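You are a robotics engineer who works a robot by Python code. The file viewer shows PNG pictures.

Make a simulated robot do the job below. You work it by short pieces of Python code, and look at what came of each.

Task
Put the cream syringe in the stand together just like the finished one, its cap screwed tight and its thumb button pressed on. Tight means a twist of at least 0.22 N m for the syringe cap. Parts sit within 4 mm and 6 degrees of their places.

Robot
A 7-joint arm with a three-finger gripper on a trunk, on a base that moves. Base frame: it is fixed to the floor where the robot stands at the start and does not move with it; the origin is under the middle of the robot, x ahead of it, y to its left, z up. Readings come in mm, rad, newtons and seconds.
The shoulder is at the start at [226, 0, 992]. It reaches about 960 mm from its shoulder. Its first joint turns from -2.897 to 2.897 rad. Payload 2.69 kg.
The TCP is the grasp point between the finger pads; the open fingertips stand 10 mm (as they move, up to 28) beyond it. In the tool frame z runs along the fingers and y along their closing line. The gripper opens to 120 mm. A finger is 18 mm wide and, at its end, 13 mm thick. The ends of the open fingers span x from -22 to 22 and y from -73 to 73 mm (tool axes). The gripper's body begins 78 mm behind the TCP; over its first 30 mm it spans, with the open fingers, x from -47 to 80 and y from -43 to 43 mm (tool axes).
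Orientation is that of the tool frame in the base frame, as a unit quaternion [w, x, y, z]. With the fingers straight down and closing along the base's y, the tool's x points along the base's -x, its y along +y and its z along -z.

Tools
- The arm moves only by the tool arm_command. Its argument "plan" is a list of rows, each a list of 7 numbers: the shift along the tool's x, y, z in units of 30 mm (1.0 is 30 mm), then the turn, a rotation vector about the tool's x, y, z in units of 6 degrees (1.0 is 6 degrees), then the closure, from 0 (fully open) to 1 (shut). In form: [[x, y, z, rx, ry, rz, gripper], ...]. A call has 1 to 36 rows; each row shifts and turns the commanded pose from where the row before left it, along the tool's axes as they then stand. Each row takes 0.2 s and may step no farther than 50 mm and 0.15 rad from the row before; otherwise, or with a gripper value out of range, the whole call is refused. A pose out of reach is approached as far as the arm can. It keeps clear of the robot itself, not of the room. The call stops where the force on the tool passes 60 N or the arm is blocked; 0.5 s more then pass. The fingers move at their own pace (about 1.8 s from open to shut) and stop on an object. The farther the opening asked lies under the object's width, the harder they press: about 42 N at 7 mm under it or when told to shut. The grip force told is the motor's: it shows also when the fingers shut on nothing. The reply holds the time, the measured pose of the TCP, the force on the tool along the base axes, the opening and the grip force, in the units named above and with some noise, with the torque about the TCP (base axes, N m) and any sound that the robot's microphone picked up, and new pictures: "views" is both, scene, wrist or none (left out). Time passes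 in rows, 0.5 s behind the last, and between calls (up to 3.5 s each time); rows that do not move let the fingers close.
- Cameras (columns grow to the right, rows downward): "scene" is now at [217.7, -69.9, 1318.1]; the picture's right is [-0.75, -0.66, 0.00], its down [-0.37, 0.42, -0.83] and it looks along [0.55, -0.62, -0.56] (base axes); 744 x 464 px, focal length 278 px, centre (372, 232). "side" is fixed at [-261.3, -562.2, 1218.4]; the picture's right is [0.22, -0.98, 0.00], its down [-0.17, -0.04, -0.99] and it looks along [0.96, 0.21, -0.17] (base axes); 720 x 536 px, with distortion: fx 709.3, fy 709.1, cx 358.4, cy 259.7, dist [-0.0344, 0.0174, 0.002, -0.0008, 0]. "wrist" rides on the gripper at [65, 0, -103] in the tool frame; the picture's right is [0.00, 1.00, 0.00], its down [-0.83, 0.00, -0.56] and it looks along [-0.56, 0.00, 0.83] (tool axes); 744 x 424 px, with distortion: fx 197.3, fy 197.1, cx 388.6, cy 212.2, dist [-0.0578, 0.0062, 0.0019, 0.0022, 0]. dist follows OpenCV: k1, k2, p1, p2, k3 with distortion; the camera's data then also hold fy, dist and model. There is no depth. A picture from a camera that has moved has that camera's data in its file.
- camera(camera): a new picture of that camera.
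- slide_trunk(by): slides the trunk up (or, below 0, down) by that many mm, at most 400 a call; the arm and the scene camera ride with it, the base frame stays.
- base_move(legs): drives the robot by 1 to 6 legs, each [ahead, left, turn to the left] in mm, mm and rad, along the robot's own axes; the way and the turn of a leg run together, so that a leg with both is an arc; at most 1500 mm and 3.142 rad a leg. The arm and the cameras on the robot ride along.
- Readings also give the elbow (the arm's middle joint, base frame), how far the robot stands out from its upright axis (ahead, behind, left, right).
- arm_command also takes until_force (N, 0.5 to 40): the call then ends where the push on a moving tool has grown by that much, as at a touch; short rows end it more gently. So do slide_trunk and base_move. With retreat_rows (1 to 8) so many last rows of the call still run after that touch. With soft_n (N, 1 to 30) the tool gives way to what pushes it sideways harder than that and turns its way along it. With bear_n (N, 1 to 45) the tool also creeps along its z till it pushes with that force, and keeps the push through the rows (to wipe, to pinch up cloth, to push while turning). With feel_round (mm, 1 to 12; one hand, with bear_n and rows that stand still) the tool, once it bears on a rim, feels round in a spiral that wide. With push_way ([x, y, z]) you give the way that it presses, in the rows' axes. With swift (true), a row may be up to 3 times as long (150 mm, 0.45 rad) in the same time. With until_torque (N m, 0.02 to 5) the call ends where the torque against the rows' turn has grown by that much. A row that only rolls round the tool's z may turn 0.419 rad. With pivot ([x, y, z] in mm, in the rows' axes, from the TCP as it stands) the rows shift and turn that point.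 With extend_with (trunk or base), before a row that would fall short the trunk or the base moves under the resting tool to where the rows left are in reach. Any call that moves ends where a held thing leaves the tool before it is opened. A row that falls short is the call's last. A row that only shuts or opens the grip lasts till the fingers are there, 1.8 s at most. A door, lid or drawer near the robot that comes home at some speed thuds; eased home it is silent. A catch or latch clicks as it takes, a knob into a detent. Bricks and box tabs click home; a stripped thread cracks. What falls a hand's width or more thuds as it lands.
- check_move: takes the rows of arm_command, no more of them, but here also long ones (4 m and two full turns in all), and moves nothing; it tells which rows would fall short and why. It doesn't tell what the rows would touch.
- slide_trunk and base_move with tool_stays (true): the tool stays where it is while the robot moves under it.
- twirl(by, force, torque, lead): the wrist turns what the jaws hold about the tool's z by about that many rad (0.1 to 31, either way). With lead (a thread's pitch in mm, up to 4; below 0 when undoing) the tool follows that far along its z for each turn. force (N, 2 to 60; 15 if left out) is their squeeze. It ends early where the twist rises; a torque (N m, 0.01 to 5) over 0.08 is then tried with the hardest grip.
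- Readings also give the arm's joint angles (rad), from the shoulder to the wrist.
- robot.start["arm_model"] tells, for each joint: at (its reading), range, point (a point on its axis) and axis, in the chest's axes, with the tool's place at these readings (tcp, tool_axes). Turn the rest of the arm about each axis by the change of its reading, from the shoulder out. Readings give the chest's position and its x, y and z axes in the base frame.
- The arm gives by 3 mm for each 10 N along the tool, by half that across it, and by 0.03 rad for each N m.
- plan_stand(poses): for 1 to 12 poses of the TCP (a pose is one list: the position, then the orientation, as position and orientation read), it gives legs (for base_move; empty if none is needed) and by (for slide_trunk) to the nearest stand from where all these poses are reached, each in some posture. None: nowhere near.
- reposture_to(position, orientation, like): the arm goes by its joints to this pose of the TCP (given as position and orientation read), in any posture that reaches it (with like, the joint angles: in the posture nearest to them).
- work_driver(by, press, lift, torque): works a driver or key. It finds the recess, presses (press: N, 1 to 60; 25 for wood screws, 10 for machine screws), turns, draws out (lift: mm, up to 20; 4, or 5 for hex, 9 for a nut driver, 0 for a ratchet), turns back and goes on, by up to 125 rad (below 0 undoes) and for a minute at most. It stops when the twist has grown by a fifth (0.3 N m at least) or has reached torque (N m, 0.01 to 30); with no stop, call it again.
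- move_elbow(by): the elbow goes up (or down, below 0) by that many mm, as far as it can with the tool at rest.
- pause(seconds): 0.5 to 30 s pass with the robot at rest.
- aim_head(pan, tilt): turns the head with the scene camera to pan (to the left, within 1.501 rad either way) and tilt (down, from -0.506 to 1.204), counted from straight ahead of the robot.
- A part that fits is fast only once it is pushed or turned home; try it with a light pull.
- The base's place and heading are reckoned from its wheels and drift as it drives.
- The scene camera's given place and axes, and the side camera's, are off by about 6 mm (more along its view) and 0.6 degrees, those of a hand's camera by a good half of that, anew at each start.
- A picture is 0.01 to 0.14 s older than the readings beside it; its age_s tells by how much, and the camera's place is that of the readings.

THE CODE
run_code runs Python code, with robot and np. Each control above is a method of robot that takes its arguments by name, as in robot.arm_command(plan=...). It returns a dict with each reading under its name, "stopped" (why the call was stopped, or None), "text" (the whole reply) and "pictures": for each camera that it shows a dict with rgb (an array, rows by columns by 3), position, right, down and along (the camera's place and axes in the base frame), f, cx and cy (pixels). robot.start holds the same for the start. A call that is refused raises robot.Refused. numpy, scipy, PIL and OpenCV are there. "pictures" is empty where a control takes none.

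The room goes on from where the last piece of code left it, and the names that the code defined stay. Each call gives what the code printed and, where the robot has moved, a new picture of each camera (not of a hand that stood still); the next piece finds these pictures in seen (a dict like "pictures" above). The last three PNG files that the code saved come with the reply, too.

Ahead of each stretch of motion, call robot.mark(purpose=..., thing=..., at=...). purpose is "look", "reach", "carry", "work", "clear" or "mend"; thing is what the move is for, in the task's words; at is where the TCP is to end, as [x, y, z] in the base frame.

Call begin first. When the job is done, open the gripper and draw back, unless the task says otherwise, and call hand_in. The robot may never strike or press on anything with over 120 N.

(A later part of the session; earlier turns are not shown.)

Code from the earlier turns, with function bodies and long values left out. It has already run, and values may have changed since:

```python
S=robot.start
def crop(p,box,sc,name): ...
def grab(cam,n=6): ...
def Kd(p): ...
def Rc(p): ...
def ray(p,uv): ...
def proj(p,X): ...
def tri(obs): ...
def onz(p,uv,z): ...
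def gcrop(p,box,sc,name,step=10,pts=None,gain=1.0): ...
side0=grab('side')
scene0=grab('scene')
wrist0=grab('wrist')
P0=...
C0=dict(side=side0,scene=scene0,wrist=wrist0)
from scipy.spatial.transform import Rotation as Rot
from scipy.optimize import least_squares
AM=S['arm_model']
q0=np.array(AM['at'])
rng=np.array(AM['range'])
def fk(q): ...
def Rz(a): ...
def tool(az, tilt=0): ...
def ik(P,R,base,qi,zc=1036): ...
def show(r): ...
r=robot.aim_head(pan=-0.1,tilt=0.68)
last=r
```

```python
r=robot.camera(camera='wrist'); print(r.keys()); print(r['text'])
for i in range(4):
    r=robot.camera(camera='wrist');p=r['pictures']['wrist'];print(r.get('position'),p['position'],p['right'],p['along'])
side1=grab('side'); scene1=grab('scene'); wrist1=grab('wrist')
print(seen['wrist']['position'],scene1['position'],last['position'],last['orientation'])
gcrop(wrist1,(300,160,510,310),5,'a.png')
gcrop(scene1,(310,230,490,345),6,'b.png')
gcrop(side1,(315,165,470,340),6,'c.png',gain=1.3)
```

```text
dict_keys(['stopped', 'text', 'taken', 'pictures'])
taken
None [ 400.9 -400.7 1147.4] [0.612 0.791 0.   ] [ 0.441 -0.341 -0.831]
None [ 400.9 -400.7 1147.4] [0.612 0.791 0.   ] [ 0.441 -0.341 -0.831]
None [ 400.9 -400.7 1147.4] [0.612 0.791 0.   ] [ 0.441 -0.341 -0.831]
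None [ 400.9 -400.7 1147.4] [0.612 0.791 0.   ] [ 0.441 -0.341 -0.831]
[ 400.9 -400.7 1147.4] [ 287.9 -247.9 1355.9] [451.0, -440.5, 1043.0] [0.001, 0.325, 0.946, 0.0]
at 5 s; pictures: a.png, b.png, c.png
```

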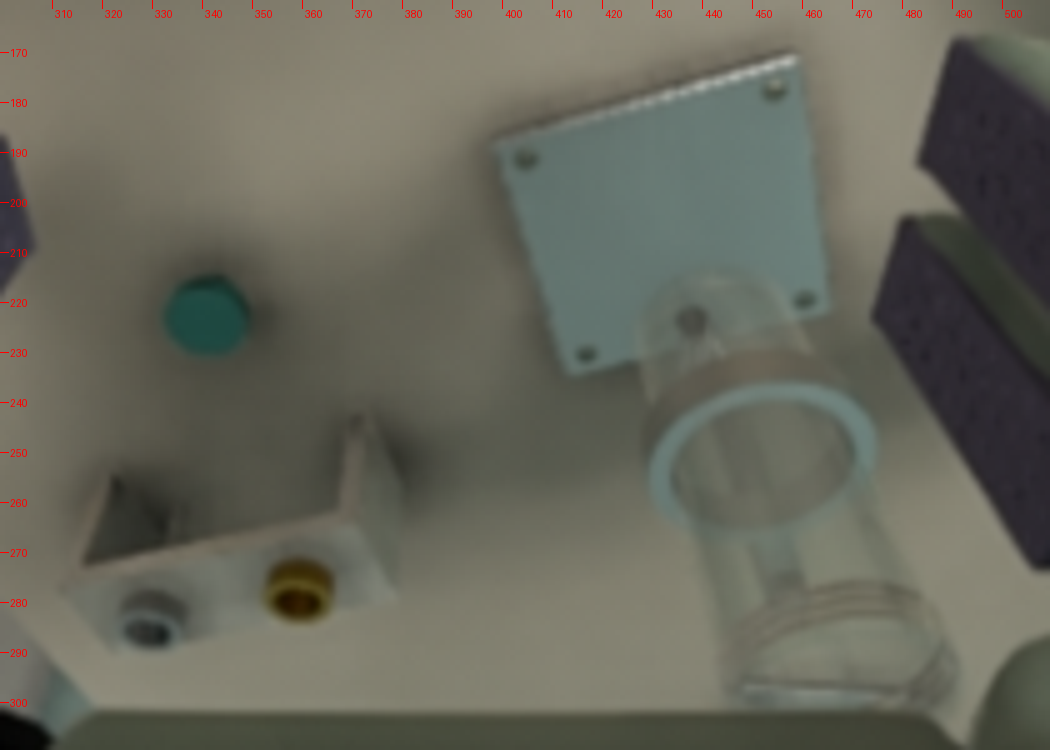

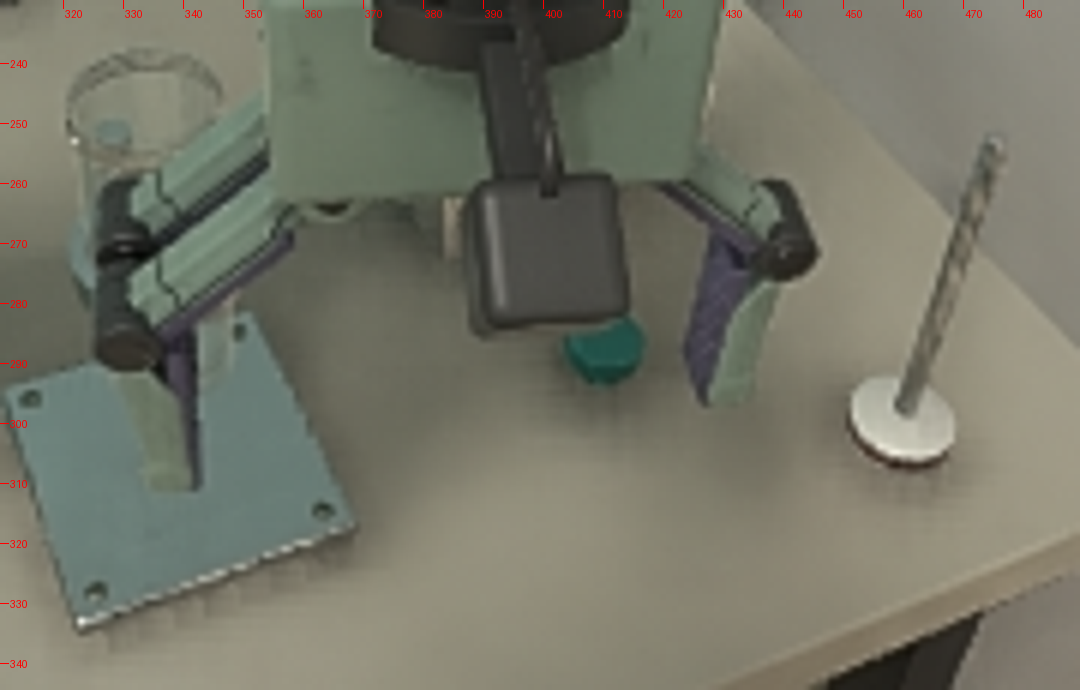

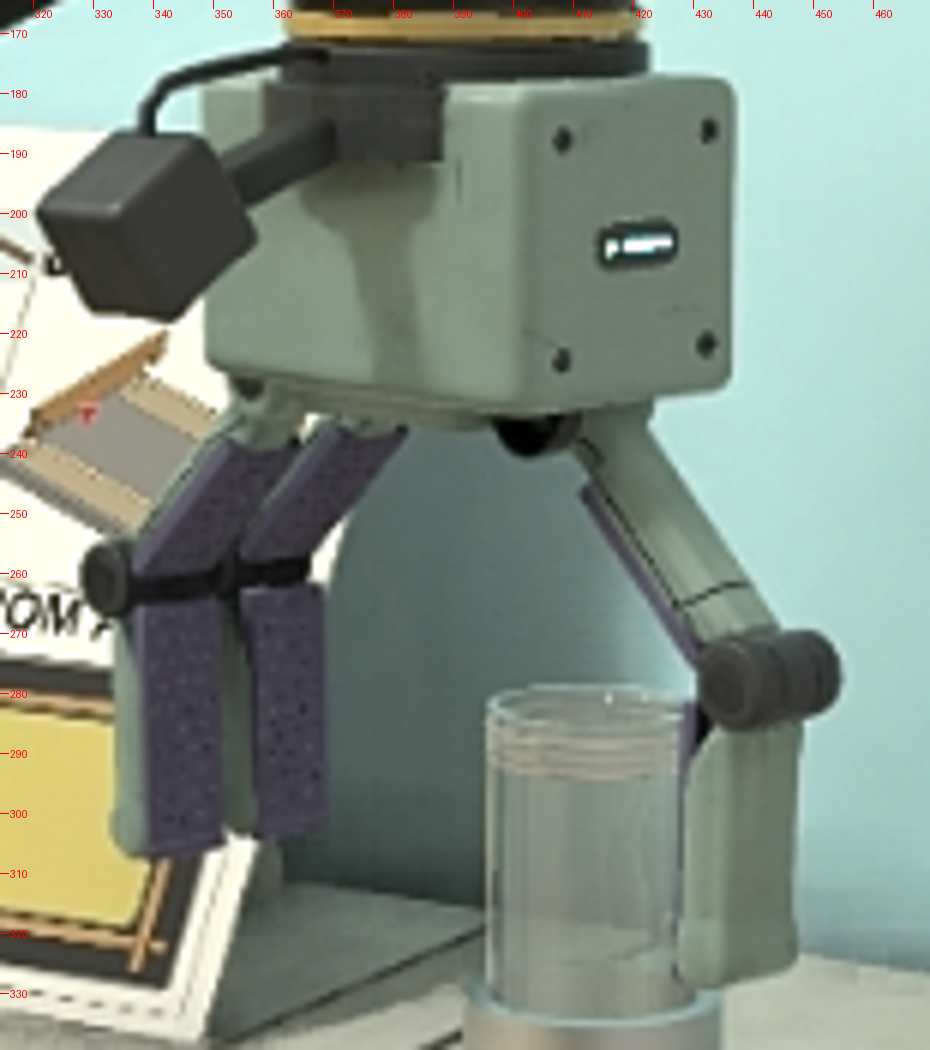

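```python
def q2R(q): return Rot.from_quat([q[1],q[2],q[3],q[0]]).as_matrix()
# given wrist-camera pose <-> TCP (constant)
R_t0=np.array(AM['tool_axes']).T; P_t0=np.array(AM['tcp'])+np.array(S['chest position'])
def orth(M):
    u,_,v=np.linalg.svd(M);return u@v
CR=orth(R_t0).T@orth(Rc(wrist0).T); CP=R_t0.T@(wrist0['position']-P_t0)
def hand(w):
    R=orth(Rc(w).T)@CR.T; return np.array(w['position'])-R@CP,R
V={}  # view name -> (cam type, picture, stand index, hand pose)
OB=[] # (view, point, uv, sigma)
def addviews(i,side,scene,wrist,st=1):
    h=hand(wrist)
    for c,p in dict(side=side,scene=scene,wrist=wrist).items():
        if p is not None: V[c+str(i)]=(c,p,st,h)
addviews(0,side0,scene0,wrist0,0); addviews(1,side1,scene1,wrist1)
for k,v in P0.items():
    for c,uv in v.items(): OB.append((c+'0',k,uv,1.5 if (c=='wrist' and k=='button') else 0.25 if k[0]=='s' else 0.4))
def add(view,s=0.35,**kw):
    for k,uv in kw.items(): OB.append((view,k,uv,s))
add('wrist1',0.25,sNR=(404.7,191.3),sNL=(454.3,177.5),sFR=(416.7,230.3),sFL=(460.3,219.5))
add('wrist1',0.4,button=(340.7,223.3),gold=(359.3,279.1),grey=(329.1,285.7)); add('wrist1',1,ring=(452.1,252.8))
add('scene1',sFL=(314.5,296),sNL=(325.5,327.8),sNR=(363.3,314.7),sFR=(349.2,284.7),rodtop=(475.2,253.8),rodbot=(460.5,297.5))
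add('side0',0.25,hA=(115.2,219.3),hB=(130.7,216.2),hC=(117.2,249.5),hD=(132.2,245.3))
add('side1',0.25,hA=(408.2,187.8),hB=(432.7,186.2),hC=(408.2,224.5),hD=(432.3,221.8))
add('side0',0.6,h1=(44.8,329.5),h2=(54.3,326.5),h3=(57.8,324.5),h4=(67.5,321.2))
add('side1',0.6,h1=(339.5,307),h2=(351.8,305.3),h3=(357.2,304.7),h4=(369,302.8))
add('wrist0',0.6,h1=(490.3,167.1),h2=(483.1,191.9),h3=(480.3,202.3),h4=(473.9,222.7),h5=(300.7,186.3),h6=(306.3,208.7))
add('scene1',0.7,h1=(343,311.2),h5=(426.2,297),h6=(423.3,288.7))
HK=dict(h1=(22,60,10),h2=(4,60,10),h3=(-4,60,10),h4=(-22,60,10),h5=(9,-60,10),h6=(-9,-60,10))
X={k:tri([(C0[c],uv) for c,uv in v.items()])[0] for k,v in P0.items()}
X.update(hA=np.array([20,-43,-125.]),hB=np.array([-20,-43,-125.]),hC=np.array([20,-43,-90.]),hD=np.array([-20,-43,-90.]))
VERT=[('barrel','ring',0.3),('rodtop','rodbot',0.3),('fbutton','ftip',0.5),('fcap','ftip',0.5)]
LEV=[('sFL','sFR',.1),('sFL','sNL',.1),('sFL','sNR',.1),('gold','grey',.3)]
cal=np.zeros(24)
def fixst(P,R,st,c):
    if st==1: return P,R
    Q=Rz(c[20]); return Q@P+np.array([c[18],c[19],0]),Q@R
def corr(p,ct,st=1,c=None):
    c=cal if c is None else c
    i=dict(side=0,scene=6,wrist=12)[ct]
    R=orth(Rc(p).T);P=np.array(p['position'])+R@c[i:i+3];R=R@Rot.from_rotvec(c[i+3:i+6]).as_matrix()
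    P,R=fixst(P,R,0 if ct=='side' else st,c)
    o=dict(p);o.update(position=P,right=R[:,0],down=R[:,1],along=R[:,2]);return o
def BA(verbose=True):
    global cal,COV
    ks=list(X)
    sig=np.r_[4,4,8,[.008]*3,4,4,8,[.008]*3,2.5,2.5,4,[.005]*3,4,4,.01,.7,.7,.7]
    def f(x):
        c=x[:24];pt={k:x[24+3*i:27+3*i] for i,k in enumerate(ks)}
        cams={n:corr(v[1],v[0],v[2],c) for n,v in V.items()}
        res=[]
        for n,k,uv,s in OB:
            Y=np.array(HK[k])+c[21:24] if k in HK else pt[k]
            if k[0]=='h':
                P,R=fixst(*V[n][3],V[n][2],c);Y=P+R@Y
            res+=list((proj(cams[n],Y)[0]-uv)/s)
        for a,b,s in VERT: res+=list((pt[a]-pt[b])[:2]/s)
        for a,b,s in LEV: res.append((pt[a]-pt[b])[2]/s)
        return np.r_[res,c/sig]
    x0=np.r_[cal,np.concatenate([X[k] for k in ks])]
    s=least_squares(f,x0,x_scale=np.r_[sig,np.ones(3*len(ks))*3],loss='soft_l1',f_scale=2)
    cal=s.x[:24];sd=np.sqrt(np.diag(np.linalg.pinv(s.jac.T@s.jac)))
    for i,k in enumerate(ks):
        X[k]=s.x[24+3*i:27+3*i]
        if verbose: print(k,X[k].round(1),sd[24+3*i:27+3*i].round(1))
    print('cal',cal[:6],cal[6:12],cal[12:18],cal[18:],'rms',np.sqrt(np.mean(s.fun**2)))
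    for j,o in enumerate(OB):
        if np.abs(s.fun[2*j:2*j+2]).max()>2: print('  off',o,s.fun[2*j:2*j+2]*o[3])
BA(); print(CP,hand(wrist1))
```

```text
caphole [ 698.5 -351.3  875.5] [2.4 1.1 1.5]
sFL [ 640.8 -426.1  867.3] [1.5 0.9 1.2]
sFR [ 612.6 -500.9  867.3] [1.5 1.  1.2]
sNL [ 561.2 -396.8  867.3] [1.2 0.8 1.2]
sNR [ 533.4 -471.4  867.3] [1.1 0.8 1.2]
barrel [ 580.3 -446.1 1042.2] [1.5 0.9 1. ]
ring [ 580.3 -446.2  981.6] [1.5 0.9 1.1]
button [ 512.4 -593.6  876.2] [1.4 1.3 1.4]
rodtop [ 417.8 -648.6 1008. ] [1.3 1.5 1. ]
rodbot [ 417.7 -648.8  875. ] [1.3 1.4 1.4]
grey [ 578.7 -679.6  926.2] [1.8 1.7 1.3]
gold [ 599.4 -623.   926.2] [1.9 1.5 1.3]
fbutton [ 907.4 -553.9 1091.8] [3.6 1.9 1.4]
fcap [ 907.4 -553.8 1047.1] [3.7 1.9 1.5]
ftip [ 907.4 -553.8  872.6] [3.6 1.8 1.9]
hA [  18.   -43.5 -127.1] [2.1 1.7 0.9]
hB [ -15.3  -44.1 -127.1] [2.3 1.7 0.9]
hC [ 17.6 -43.4 -91.5] [2.1 1.7 0.9]
hD [-16.1 -43.2 -91.4] [2.3 1.7 0.8]
cal [-1.762  0.053  0.764  0.001 -0.003  0.007] [ 0.974 -0.714 -7.187 -0.004  0.013 -0.012] [-1.538 -1.121 -1.178 -0.005  0.002  0.007] [ 1.315  1.064 -0.016  0.184  0.097  0.014] rms 0.5789885125528943
  off ('scene1', 'rodtop', (475.2, 253.8), 0.35) [ 0.459 -0.821]
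[  64.305   -1.594 -104.358] (array([ 452.569, -439.007, 1043.039]), array([[-0.787,  0.617,  0.001],
       [ 0.617,  0.787,  0.001],
       [ 0.   ,  0.001, -1.   ]]))
at 5 s; pictures: none, as the robot has not moved
```

```python
from scipy.interpolate import splprep,splev
LOG=[]
def cur():
    return hand(robot.camera(camera='wrist')['pictures']['wrist'])
def G(mm): return float(np.clip(1-mm/120,0,1))
gcur=0.0
def rows_from(poses,P,R):
    rows=[]
    for p,r,g in poses:
        rows.append([*(R.T@(p-P)/30),*(np.degrees(Rot.from_matrix(R.T@r).as_rotvec())/6),g]);P,R=p,r
    return [[float(v) for v in x] for x in rows]
def rounded(pts,rad):
    pts=[np.array(p,float) for p in pts];out=[pts[0]]
    for i,(a,b,c) in enumerate(zip(pts,pts[1:],pts[2:])):
        la,lc=np.linalg.norm(a-b),np.linalg.norm(c-b);rr=rad[i] if np.ndim(rad) else rad
        p=b+(a-b)/la*min(rr,la*(1 if i==0 else .5));q=b+(c-b)/lc*min(rr,lc*(1 if i==len(pts)-3 else .5))
        out+=[(1-t)**2*p+2*t*(1-t)*b+t*t*q for t in np.linspace(0,1,12)]
    out=np.array(out+[pts[-1]]);s=np.r_[0,np.cumsum(np.linalg.norm(np.diff(out,axis=0),axis=1))];return out,s
def plan(P1,R1=None,g=None,via=(),rad=30,step=25,rspan=(0,1),gspan=(0,.7),n=None,start=None,rv=None):
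    P,R=start or cur();R1=R if R1 is None else R1;g=gcur if g is None else g
    out,s=rounded([P,*via,P1],rad)
    rv_=Rot.from_matrix(R.T@R1).as_rotvec() if rv is None else np.array(rv)
    n=n or int(max(2,np.ceil(s[-1]/step*1.3),np.ceil(np.linalg.norm(rv_)/0.14*1.3/(rspan[1]-rspan[0]))))
    t=(np.arange(n)+.5)/n;v=np.minimum(1,np.minimum(t,1-t)/.22);u=np.cumsum(v)/v.sum()
    sp=lambda x,a:float(np.clip((x-a[0])/(a[1]-a[0]),0,1))
    poses=[(np.array([np.interp(x*s[-1],s,out[:,k]) for k in range(3)]),R@Rot.from_rotvec(rv_*sp(x,rspan)).as_matrix(),gcur+(g-gcur)*sp(x,gspan)) for x in u]
    return rows_from(poses,P,R)
def run(rows,**kw):
    global gcur,last
    last=r=robot.arm_command(plan=rows,**kw);gcur=rows[-1][6]
    P,R=cur();LOG.append((r['position'],r['orientation'],P,R))
    show(r);print('  hand',P.round(2),'z',R[:,2].round(4),'az',np.degrees(np.arctan2(R[1,0],R[0,0])).round(2),'trunk',r['trunk travel left (down, up)'])
    extra=[l for l in r['text'].split('\n') if l.split(':')[0] not in S.keys()]
    if extra: print('  >>',extra)
    return r
tgt=np.r_[X['grey'][:2],995]
rows=plan(tgt,tool(142),G(50),step=30)
print(len(rows),robot.check_move(plan=rows)['text'])
robot.mark(purpose="reach",thing="long grey nozzle",at=list(tgt))
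run(rows)
side2=grab('side'); scene2=grab('scene'); wrist2=grab('wrist')
gcrop(wrist2,(300,80,520,260),5,'a.png',gain=1.5)
gcrop(side2,(520,200,680,440),4.5,'b.png',gain=1.2)
gcrop(scene2,(240,210,420,345),6,'c.png',gain=1.2)
```

```text
12 every row is in reach
{'stopped': None, 'time_s': 7.8, 'position': [578.6, -682.0, 996.7], 'orientation': [0.0, 0.327, 0.945, 0.001], 'wrist_force': [-0.7, -0.3, 0.0], 'torque': [-0.02, -0.03, 0.03], 'finger_gap': 49.7, 'finger_force': 0.0, 'joint angles': [-0.452, 1.845, 1.354, 1.485, 1.311, 1.805, 2.053]}
  hand [ 577.94 -680.98  995.47] z [-0.001  0.006 -1.   ] az 141.85 trunk [-614.0, -1.0]
  >> ["joints allow a turn about the tool's z of: [0.873, -5.061]"]
at 8 s; pictures: scene, wrist, side, a.png, b.png, c.png
```

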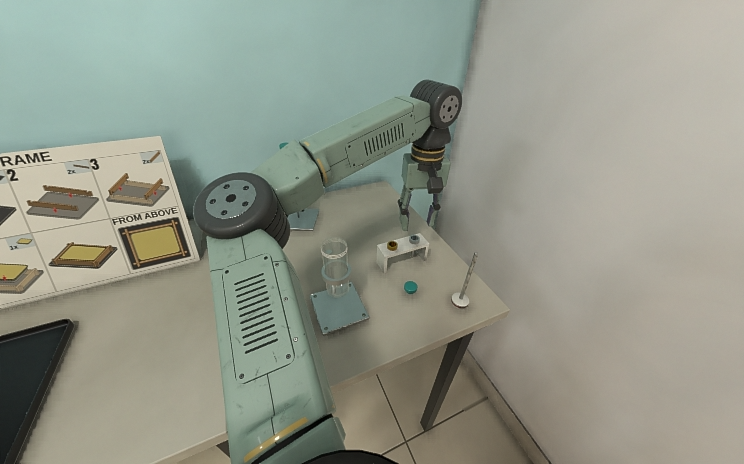

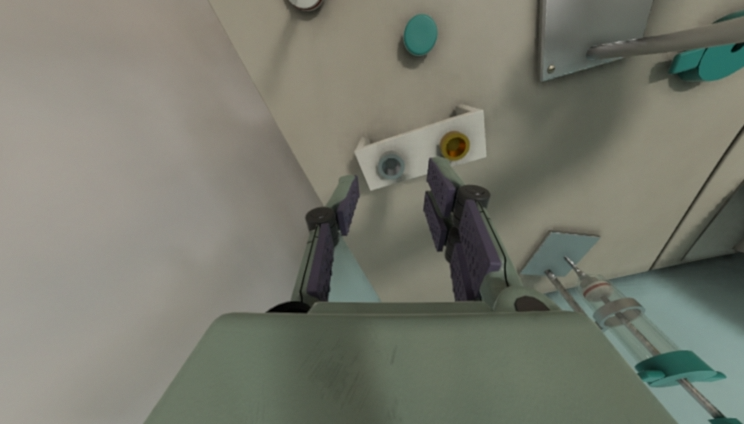

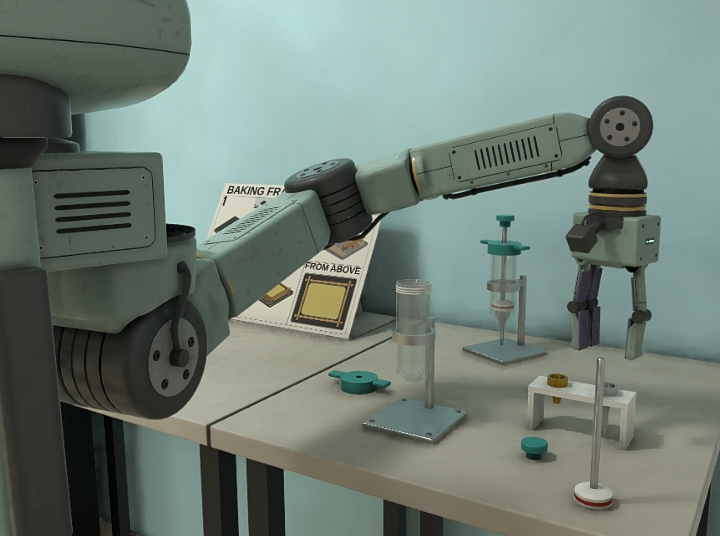

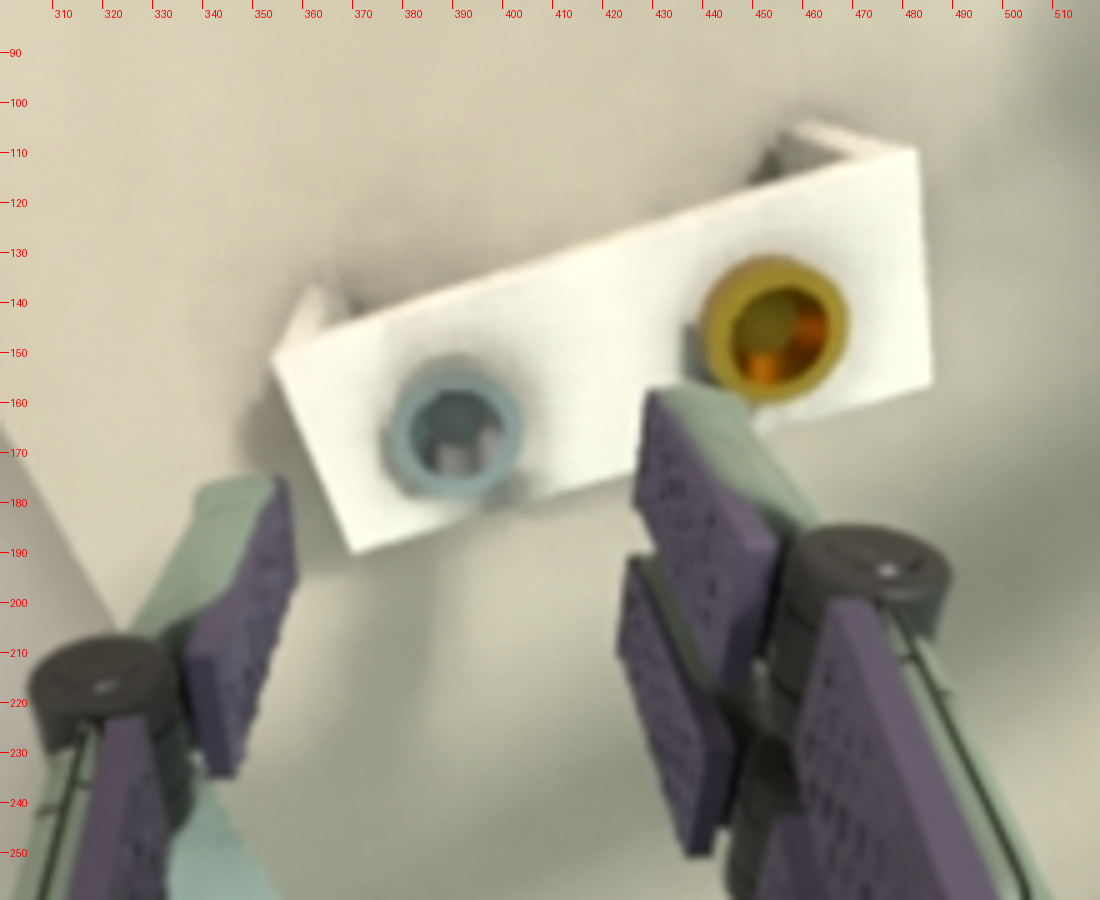

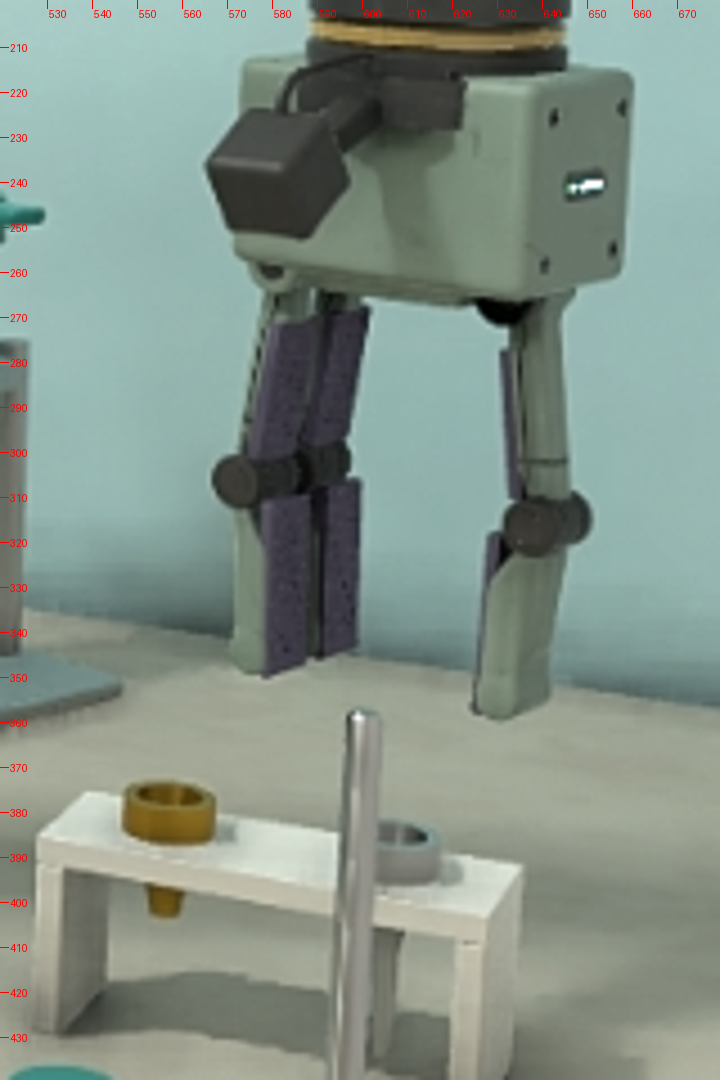

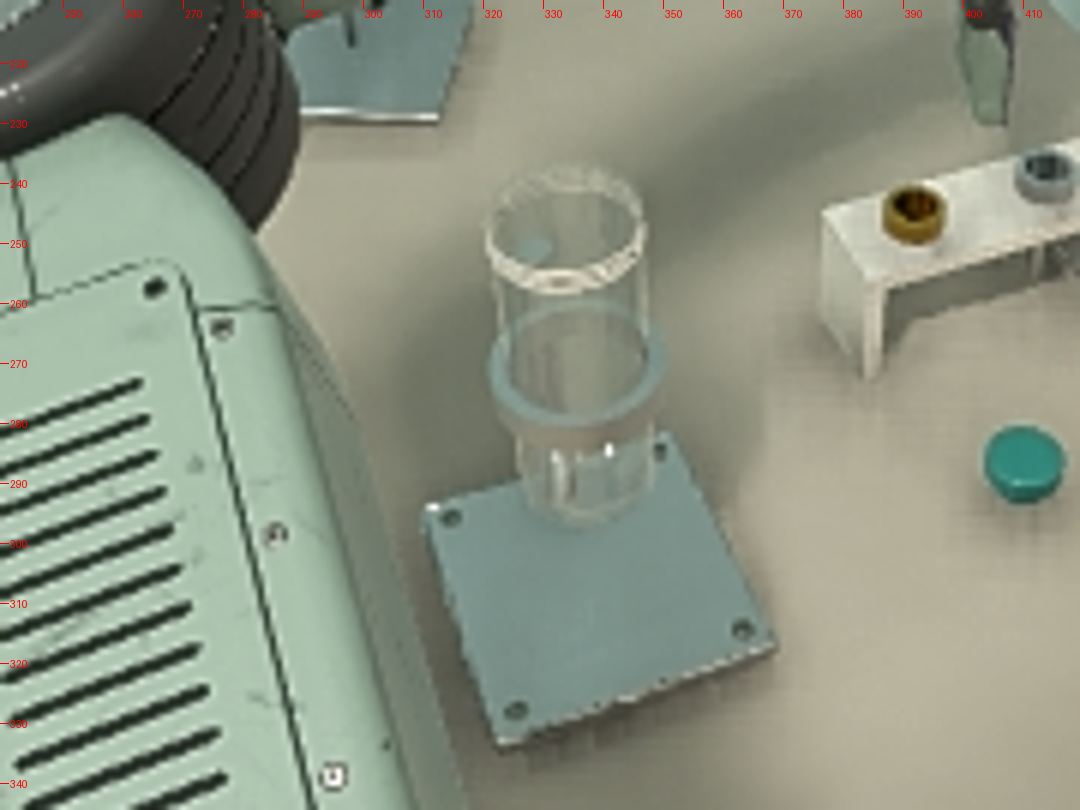

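```python
addviews(2,side2,scene2,wrist2)
add('wrist2',0.35,grey=(390.7,166.5),gold=(455.2,146.6),rNR=(353.7,151.3),rNL=(482.9,109.3),rFL=(486.1,156.3),rFR=(370.1,190.1))
add('side0',0.4,rNL=(527.8,385.2),rFL=(538.7,375.2),rFR=(635.7,391.8),rNR=(627.8,403.7))
add('side2',0.25,hA=(642.6,225.7),hB=(657.7,223.3),hC=(640.6,258.2),hD=(655.7,254.8))
add('side2',0.5,hg1=(579,349.9),hg2=(587.5,346.8),hg4=(599,343),hg5=(623.9,357.7))
add('wrist2',0.5,hg1=(428.5,158.1),hg2=(425.9,180.3),hg4=(422.5,210.7),hg5=(357.5,175.1))
add('scene2',0.4,gold=(391.8,243.8),grey=(413.7,237.5),button=(410.2,285.8),ring=(335.8,269.5),barrel=(333.8,245.3),rFL=(376.3,244.7),rNL=(384,256.2))
for k in ['rNR','rNL','rFL','rFR']: X[k]=X['grey']+0
X.update(hg1=np.array([22,25,26.]),hg2=np.array([4,25,26.]),hg4=np.array([-22,25,26.]),hg5=np.array([9,-25,26.]))
LEV+=[('rNR','rNL',.1),('rNR','rFL',.1),('rNR','rFR',.1)]
BA()
w=corr(wrist2,'wrist')
print({k:proj(w,X[k])[0].round(1) for k in ['button','sFR','caphole','ftip','fcap']})
gcrop(wrist2,(390,0,570,90),6,'a.png',gain=1.3,pts=proj(w,[X['button'],X['sFR']]))
gcrop(wrist2,(510,220,744,424),5,'b.png',gain=1.3,pts=proj(w,[X['ftip'],X['fcap']]))
sd=corr(side0,'side')
def onaxis(p,uv,xy):
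    o,r=ray(p,uv);t=(np.array(xy[:2])-o[:2])@r[:2]/(r[:2]@r[:2]);Y=o+t*r
    n=np.array([r[1],-r[0]]);n/=np.linalg.norm(n)
    return round(float((Y[:2]-xy[:2])@n),2),round(float(Y[2]),2)
for n,k,uvs in [('gold','gold',[(546.8,376),(567.7,376),(546.5,383.5),(567,384)]),('greytip','grey',[(603,433.5)]),('button','button',[(520.5,441.5),(547.3,442.5),(547,447),(525.5,455.5),(541.2,456.5)]),
  ('rod','rodtop',[(596.5,360),(604.5,360),(600.5,356.3),(589.6,485),(597.6,485),(573.3,493.5),(612.8,498.5)]),('barrel','barrel',[(395.7,282),(431,282),(395.6,310),(430,310),(395.8,369),(412.5,378)]),
  ('cap','caphole',[(339.8,376.3),(377.5,376.3),(340.5,387),(327.7,373.5),(390.5,382)]),('fin','fcap',[(495,214.8),(513.5,214.8),(495,219.5),(499,225.5),(509.7,225.5),(487,242),(486.7,252),(520,252.5),(490.3,305),(513,305.5),(494.5,310),(494.5,315),(501,344.6)])]:
    print(n,[onaxis(sd,uv,X[k]) for uv in uvs])
```

```text
caphole [ 700.2 -352.7  875. ] [1.8 0.9 1.2]
sFL [ 642.  -427.8  866.4] [0.9 0.7 0.8]
sFR [ 613.3 -502.9  866.3] [0.9 0.7 0.8]
sNL [ 562.  -397.9  866.4] [0.8 0.7 0.8]
sNR [ 533.7 -472.8  866.3] [0.7 0.6 0.8]
barrel [ 580.9 -447.7 1042.3] [1.  0.7 0.9]
ring [ 581.  -447.7  981.5] [1.  0.7 0.9]
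button [ 512.1 -595.8  875. ] [0.9 0.8 1. ]
rodtop [ 416.5 -650.7 1007.5] [1.  0.8 0.9]
rodbot [ 416.3 -650.9  873.6] [1.  0.8 1. ]
grey [ 578.8 -682.5  925.3] [0.7 0.7 0.9]
gold [ 599.5 -626.   925.3] [0.7 0.6 0.9]
fbutton [ 908.5 -557.6 1093. ] [2.1 1.1 1.1]
fcap [ 908.5 -557.5 1048. ] [2.1 1.1 1.1]
ftip [ 908.5 -557.6  872.7] [2.1 1.1 1.3]
hA [  16.   -42.4 -127.6] [1.5 1.1 0.8]
hB [ -18.6  -42.3 -127.5] [1.7 1.2 0.8]
hC [ 15.6 -42.3 -91.5] [1.6 1.1 0.8]
hD [-18.5 -42.3 -91.5] [1.7 1.2 0.8]
rNR [ 548.2 -702.6  914.9] [0.7 0.7 0.8]
rNL [ 589.9 -590.4  914.9] [0.7 0.6 0.8]
rFL [ 630.8 -605.5  914.9] [0.8 0.6 0.8]
rFR [ 589.  -717.9  914.9] [0.8 0.7 0.8]
hg1 [20.6 24.8 28.1] [0.8 0.7 1. ]
hg2 [ 4.  24.3 27.4] [0.8 0.7 1.1]
hg4 [-22.9  24.5  27.8] [1.  0.8 1.1]
hg5 [  7.8 -25.6  28.5] [0.8 0.7 1. ]
cal [-4.012  1.685 -6.064  0.003  0.002  0.007] [-0.495 -1.088 -8.84  -0.003  0.018 -0.008] [-1.64  -0.993 -1.04  -0.006 -0.001  0.01 ] [ 1.957  2.147 -0.016 -0.162 -0.312 -0.022] rms 0.5844732904893717
  off ('scene1', 'rodtop', (475.2, 253.8), 0.35) [ 0.441 -1.006]
{'button': array([420.9,  33.3]), 'sFR': array([551.6,  68.2]), 'caphole': array([739.4,  45.5]), 'ftip': array([563.2, 256.9]), 'fcap': array([679. , 379.3])}
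gold [(-12.44, 924.94), (12.66, 927.14), (-12.43, 915.14), (12.27, 916.73)]
greytip [(-1.03, 863.13)]
button [(-14.58, 874.05), (15.29, 875.9), (15.18, 870.43), (-8.38, 857.45), (9.21, 858.13)]
rod [(-3.54, 1005.28), (3.82, 1006.0), (-0.04, 1009.34), (-3.58, 874.85), (4.03, 876.08), (-18.81, 863.39), (19.12, 864.29)]
barrel [(-21.85, 1042.8), (21.68, 1043.19), (-21.9, 1007.2), (20.82, 1007.7), (-21.47, 930.55), (-0.31, 918.88)]
cap [(-27.07, 875.34), (28.15, 874.92), (-26.23, 858.91), (-44.7, 880.18), (47.18, 866.54)]
fin [(-15.73, 1093.46), (14.15, 1093.95), (-15.54, 1085.68), (-8.81, 1075.83), (8.51, 1076.16), (-27.73, 1047.95), (-27.84, 1031.13), (26.41, 1031.73), (-19.8, 940.93), (17.67, 941.6), (-12.62, 932.55), (-12.4, 923.9), (-0.23, 872.81)]
at 8 s; pictures: a.png, b.png
```

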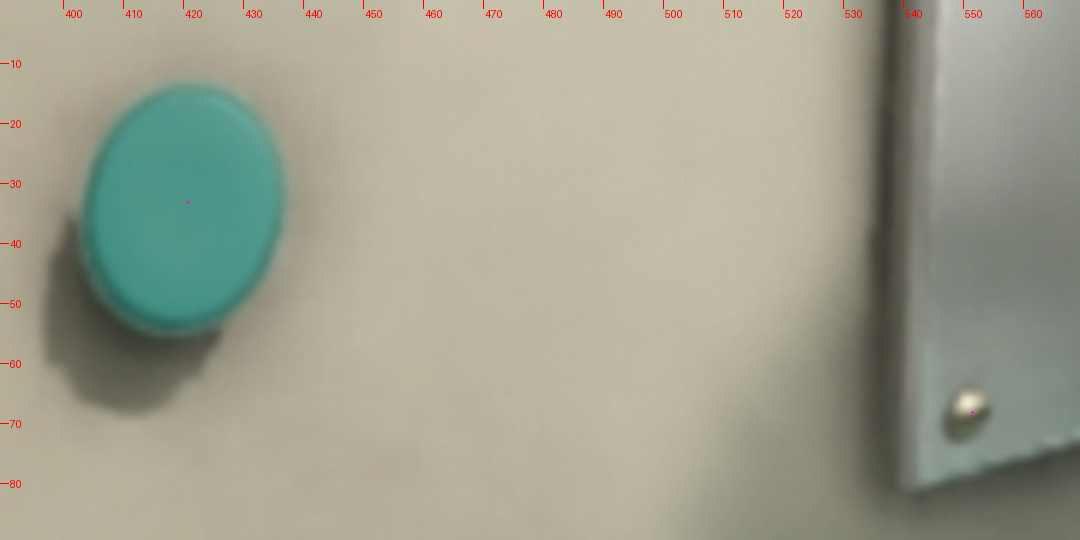

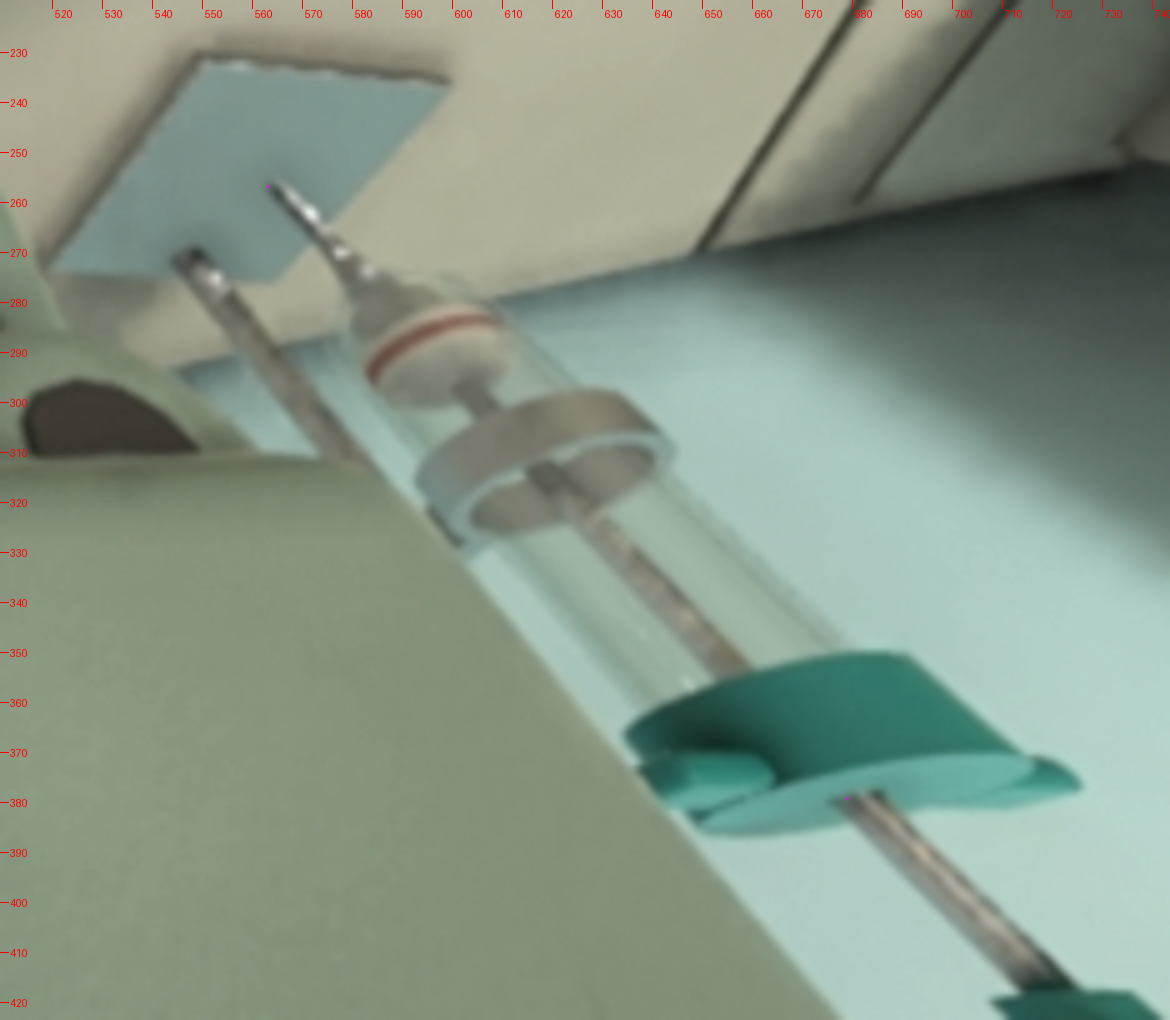

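```python
add('wrist2',0.5,button=(420.8,33.6),sFR=(551.0,67.6),ftip=(563.4,256.4),fcap=(680.8,379))
tgt=np.array([578.6,-682.0,945.3])
rows=plan(tgt,tool(142),G(44),step=14)
rows+=[[0,0,0,0,0,0,G(44)],[0,0,0,0,0,0,G(19)]]
robot.mark(purpose="reach",thing="long grey nozzle",at=list(tgt))
run(rows)
side3=grab('side'); scene3=grab('scene'); wrist3=grab('wrist')
gcrop(wrist3,(300,100,520,280),5,'a.png',gain=1.3)
gcrop(side3,(520,240,680,450),5,'b.png',gain=1.2)
```

```text
{'stopped': None, 'time_s': 10.9, 'position': [579.5, -681.8, 947.1], 'orientation': [0.002, 0.321, 0.947, -0.004], 'wrist_force': [-1.7, -1.7, 2.4], 'torque': [-0.03, 0.05, -0.02], 'finger_gap': 24.1, 'finger_force': 24.2, 'joint angles': [-0.48, 1.777, 1.405, 1.557, 1.368, 1.728, 2.025]}
  hand [ 580.   -681.35  946.03] z [ 0.001 -0.006 -1.   ] az 142.31 trunk [-614.0, -1.0]
  >> ['mean force: [0.0, -0.24, 0.58]', "joints allow a turn about the tool's z of: [0.873, -5.061]"]
at 11 s; pictures: scene, wrist, side, a.png, b.png
```

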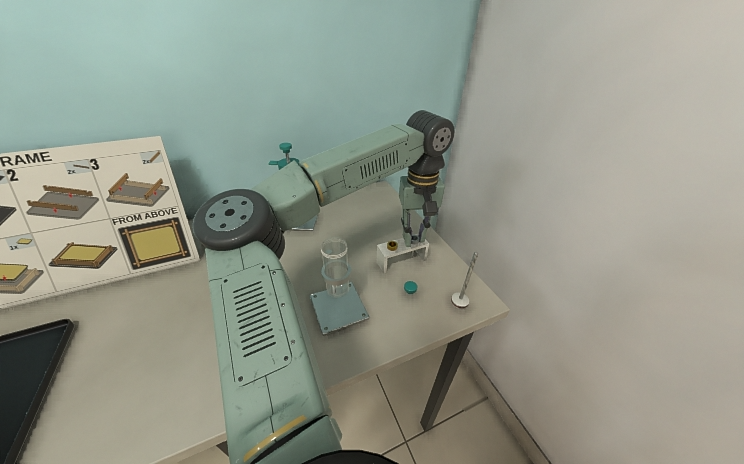

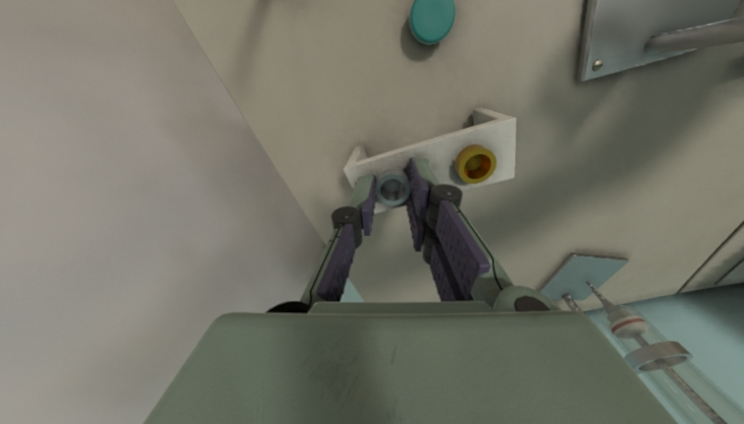

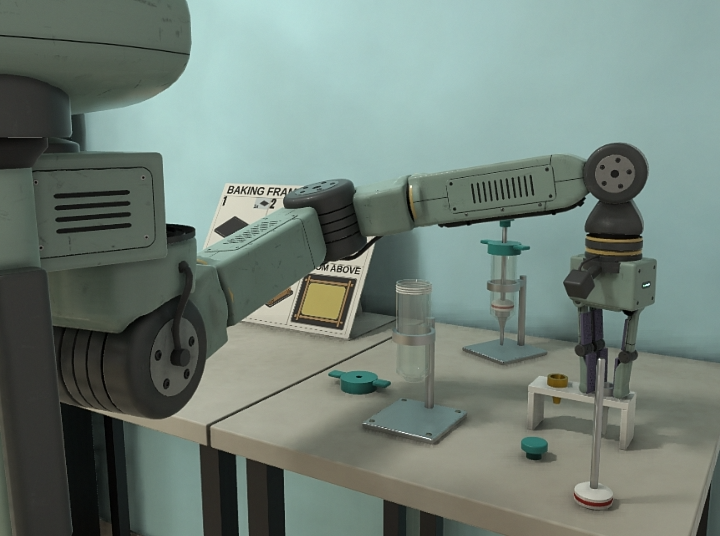

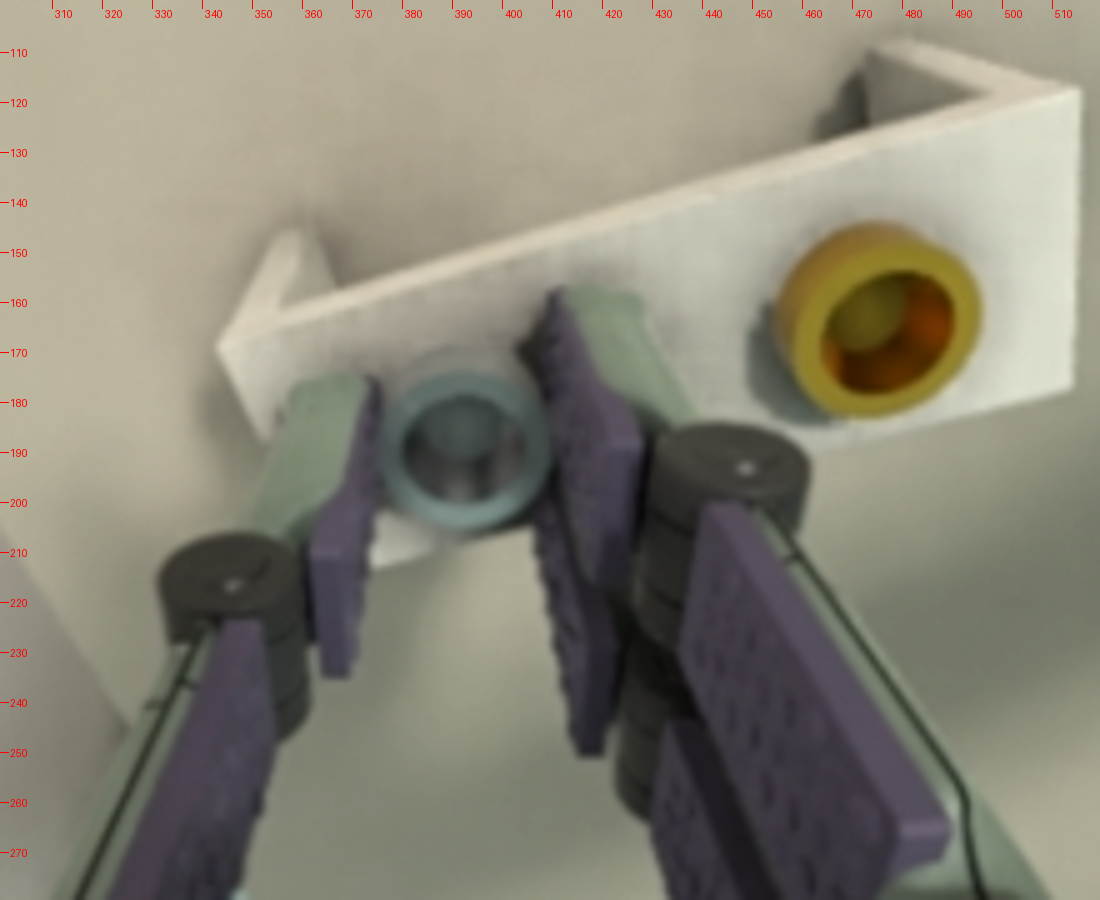

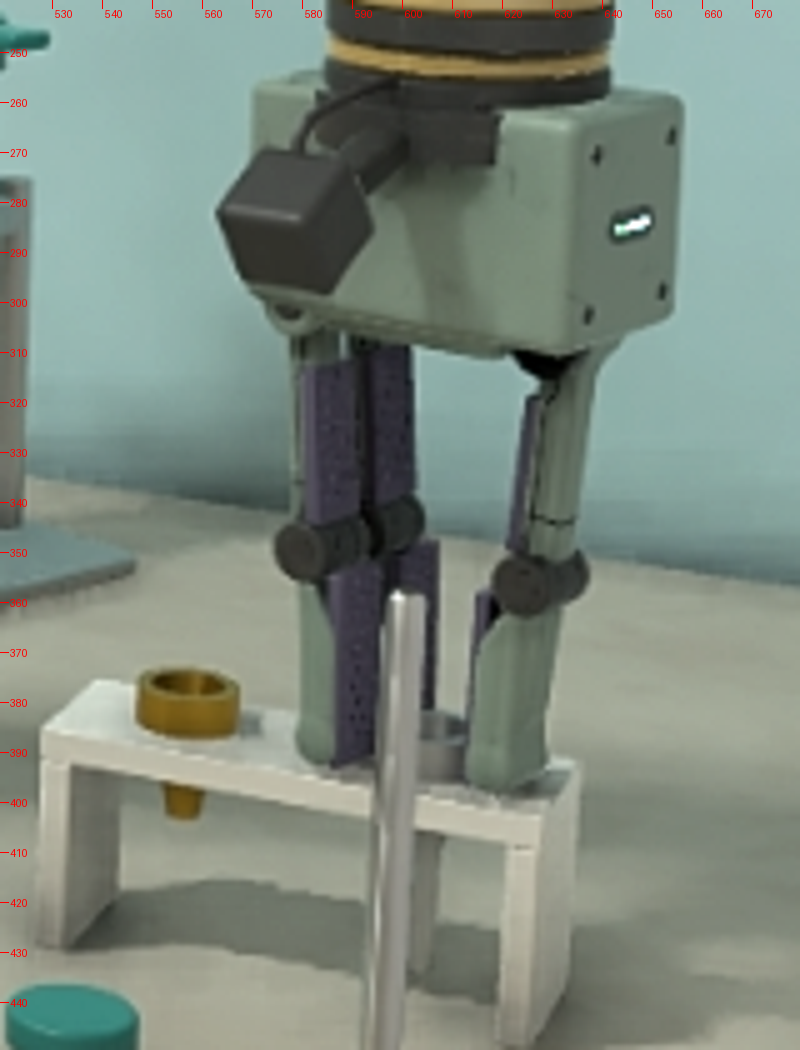

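```python
def compose(P,R,rows):
    for x in rows:
        P=P+R@(np.array(x[:3])*30);R=R@Rot.from_rotvec(np.radians(np.array(x[3:6])*6)).as_matrix()
    return P,R
CMD=compose(np.array([578.7,-679.6,995]),tool(142),rows); print(CMD)
addviews(3,side3,scene3,wrist3)
add('side3',0.25,hA=(639.1,270.5),hB=(654.0,266.6),hC=(637.3,302.5),hD=(652.0,297.8))
add('wrist3',0.4,rNR=(342.6,169),rNL=(515.8,117),rFL=(514.2,176.8),gold=(477,165.8))
B=X['barrel'];tgt=np.array([B[0],B[1],1073.5])
rows=plan(tgt,tool(142),via=[np.r_[CMD[0][:2],1090],(B[0],B[1]-75,1140),(B[0],B[1],1140)],rad=[75,60,25],step=24,start=CMD,rspan=(.2,.8))
print(len(rows),(c:=robot.check_move(plan=rows))['text'])
if 'every row' in c['text']:
    robot.mark(purpose="carry",thing="long grey nozzle into the barrel",at=list(tgt))
    run(rows);CMD=compose(*CMD,rows)
    side4=grab('side'); scene4=grab('scene'); wrist4=grab('wrist')
    def circ(c,r,z=None,n=36):
        t=np.linspace(0,2*np.pi,n,endpoint=False);return np.c_[c[0]+r*np.cos(t),c[1]+r*np.sin(t),np.full(n,c[2] if z is None else z)]
    gcrop(wrist4,(300,80,480,260),6,'a.png',gain=1.3,pts=proj(corr(wrist4,'wrist'),circ(B,21.7)))
    gcrop(side4,(350,140,480,345),5,'b.png',gain=1.2)
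```

```text
(array([ 579.412, -680.894,  944.833]), array([[-0.79 ,  0.614,  0.001],
       [ 0.614,  0.79 , -0.006],
       [-0.004, -0.004, -1.   ]]))
23 every row is in reach
{'stopped': None, 'time_s': 15.9, 'position': [579.2, -448.2, 1075.4], 'orientation': [0.003, 0.323, 0.946, 0.001], 'wrist_force': [-0.7, -0.1, 0.2], 'torque': [-0.01, -0.02, -0.03], 'finger_gap': 24.1, 'finger_force': 24.1, 'joint angles': [-1.122, 1.939, 1.04, 1.955, 1.011, 1.878, 2.114]}
  hand [ 578.45 -447.08 1073.96] z [ 0.005  0.001 -1.   ] az 142.31 trunk [-614.0, -1.0]
  >> ["joints allow a turn about the tool's z of: [0.873, -0.698]"]
at 16 s; pictures: scene, wrist, side, a.png, b.png
```

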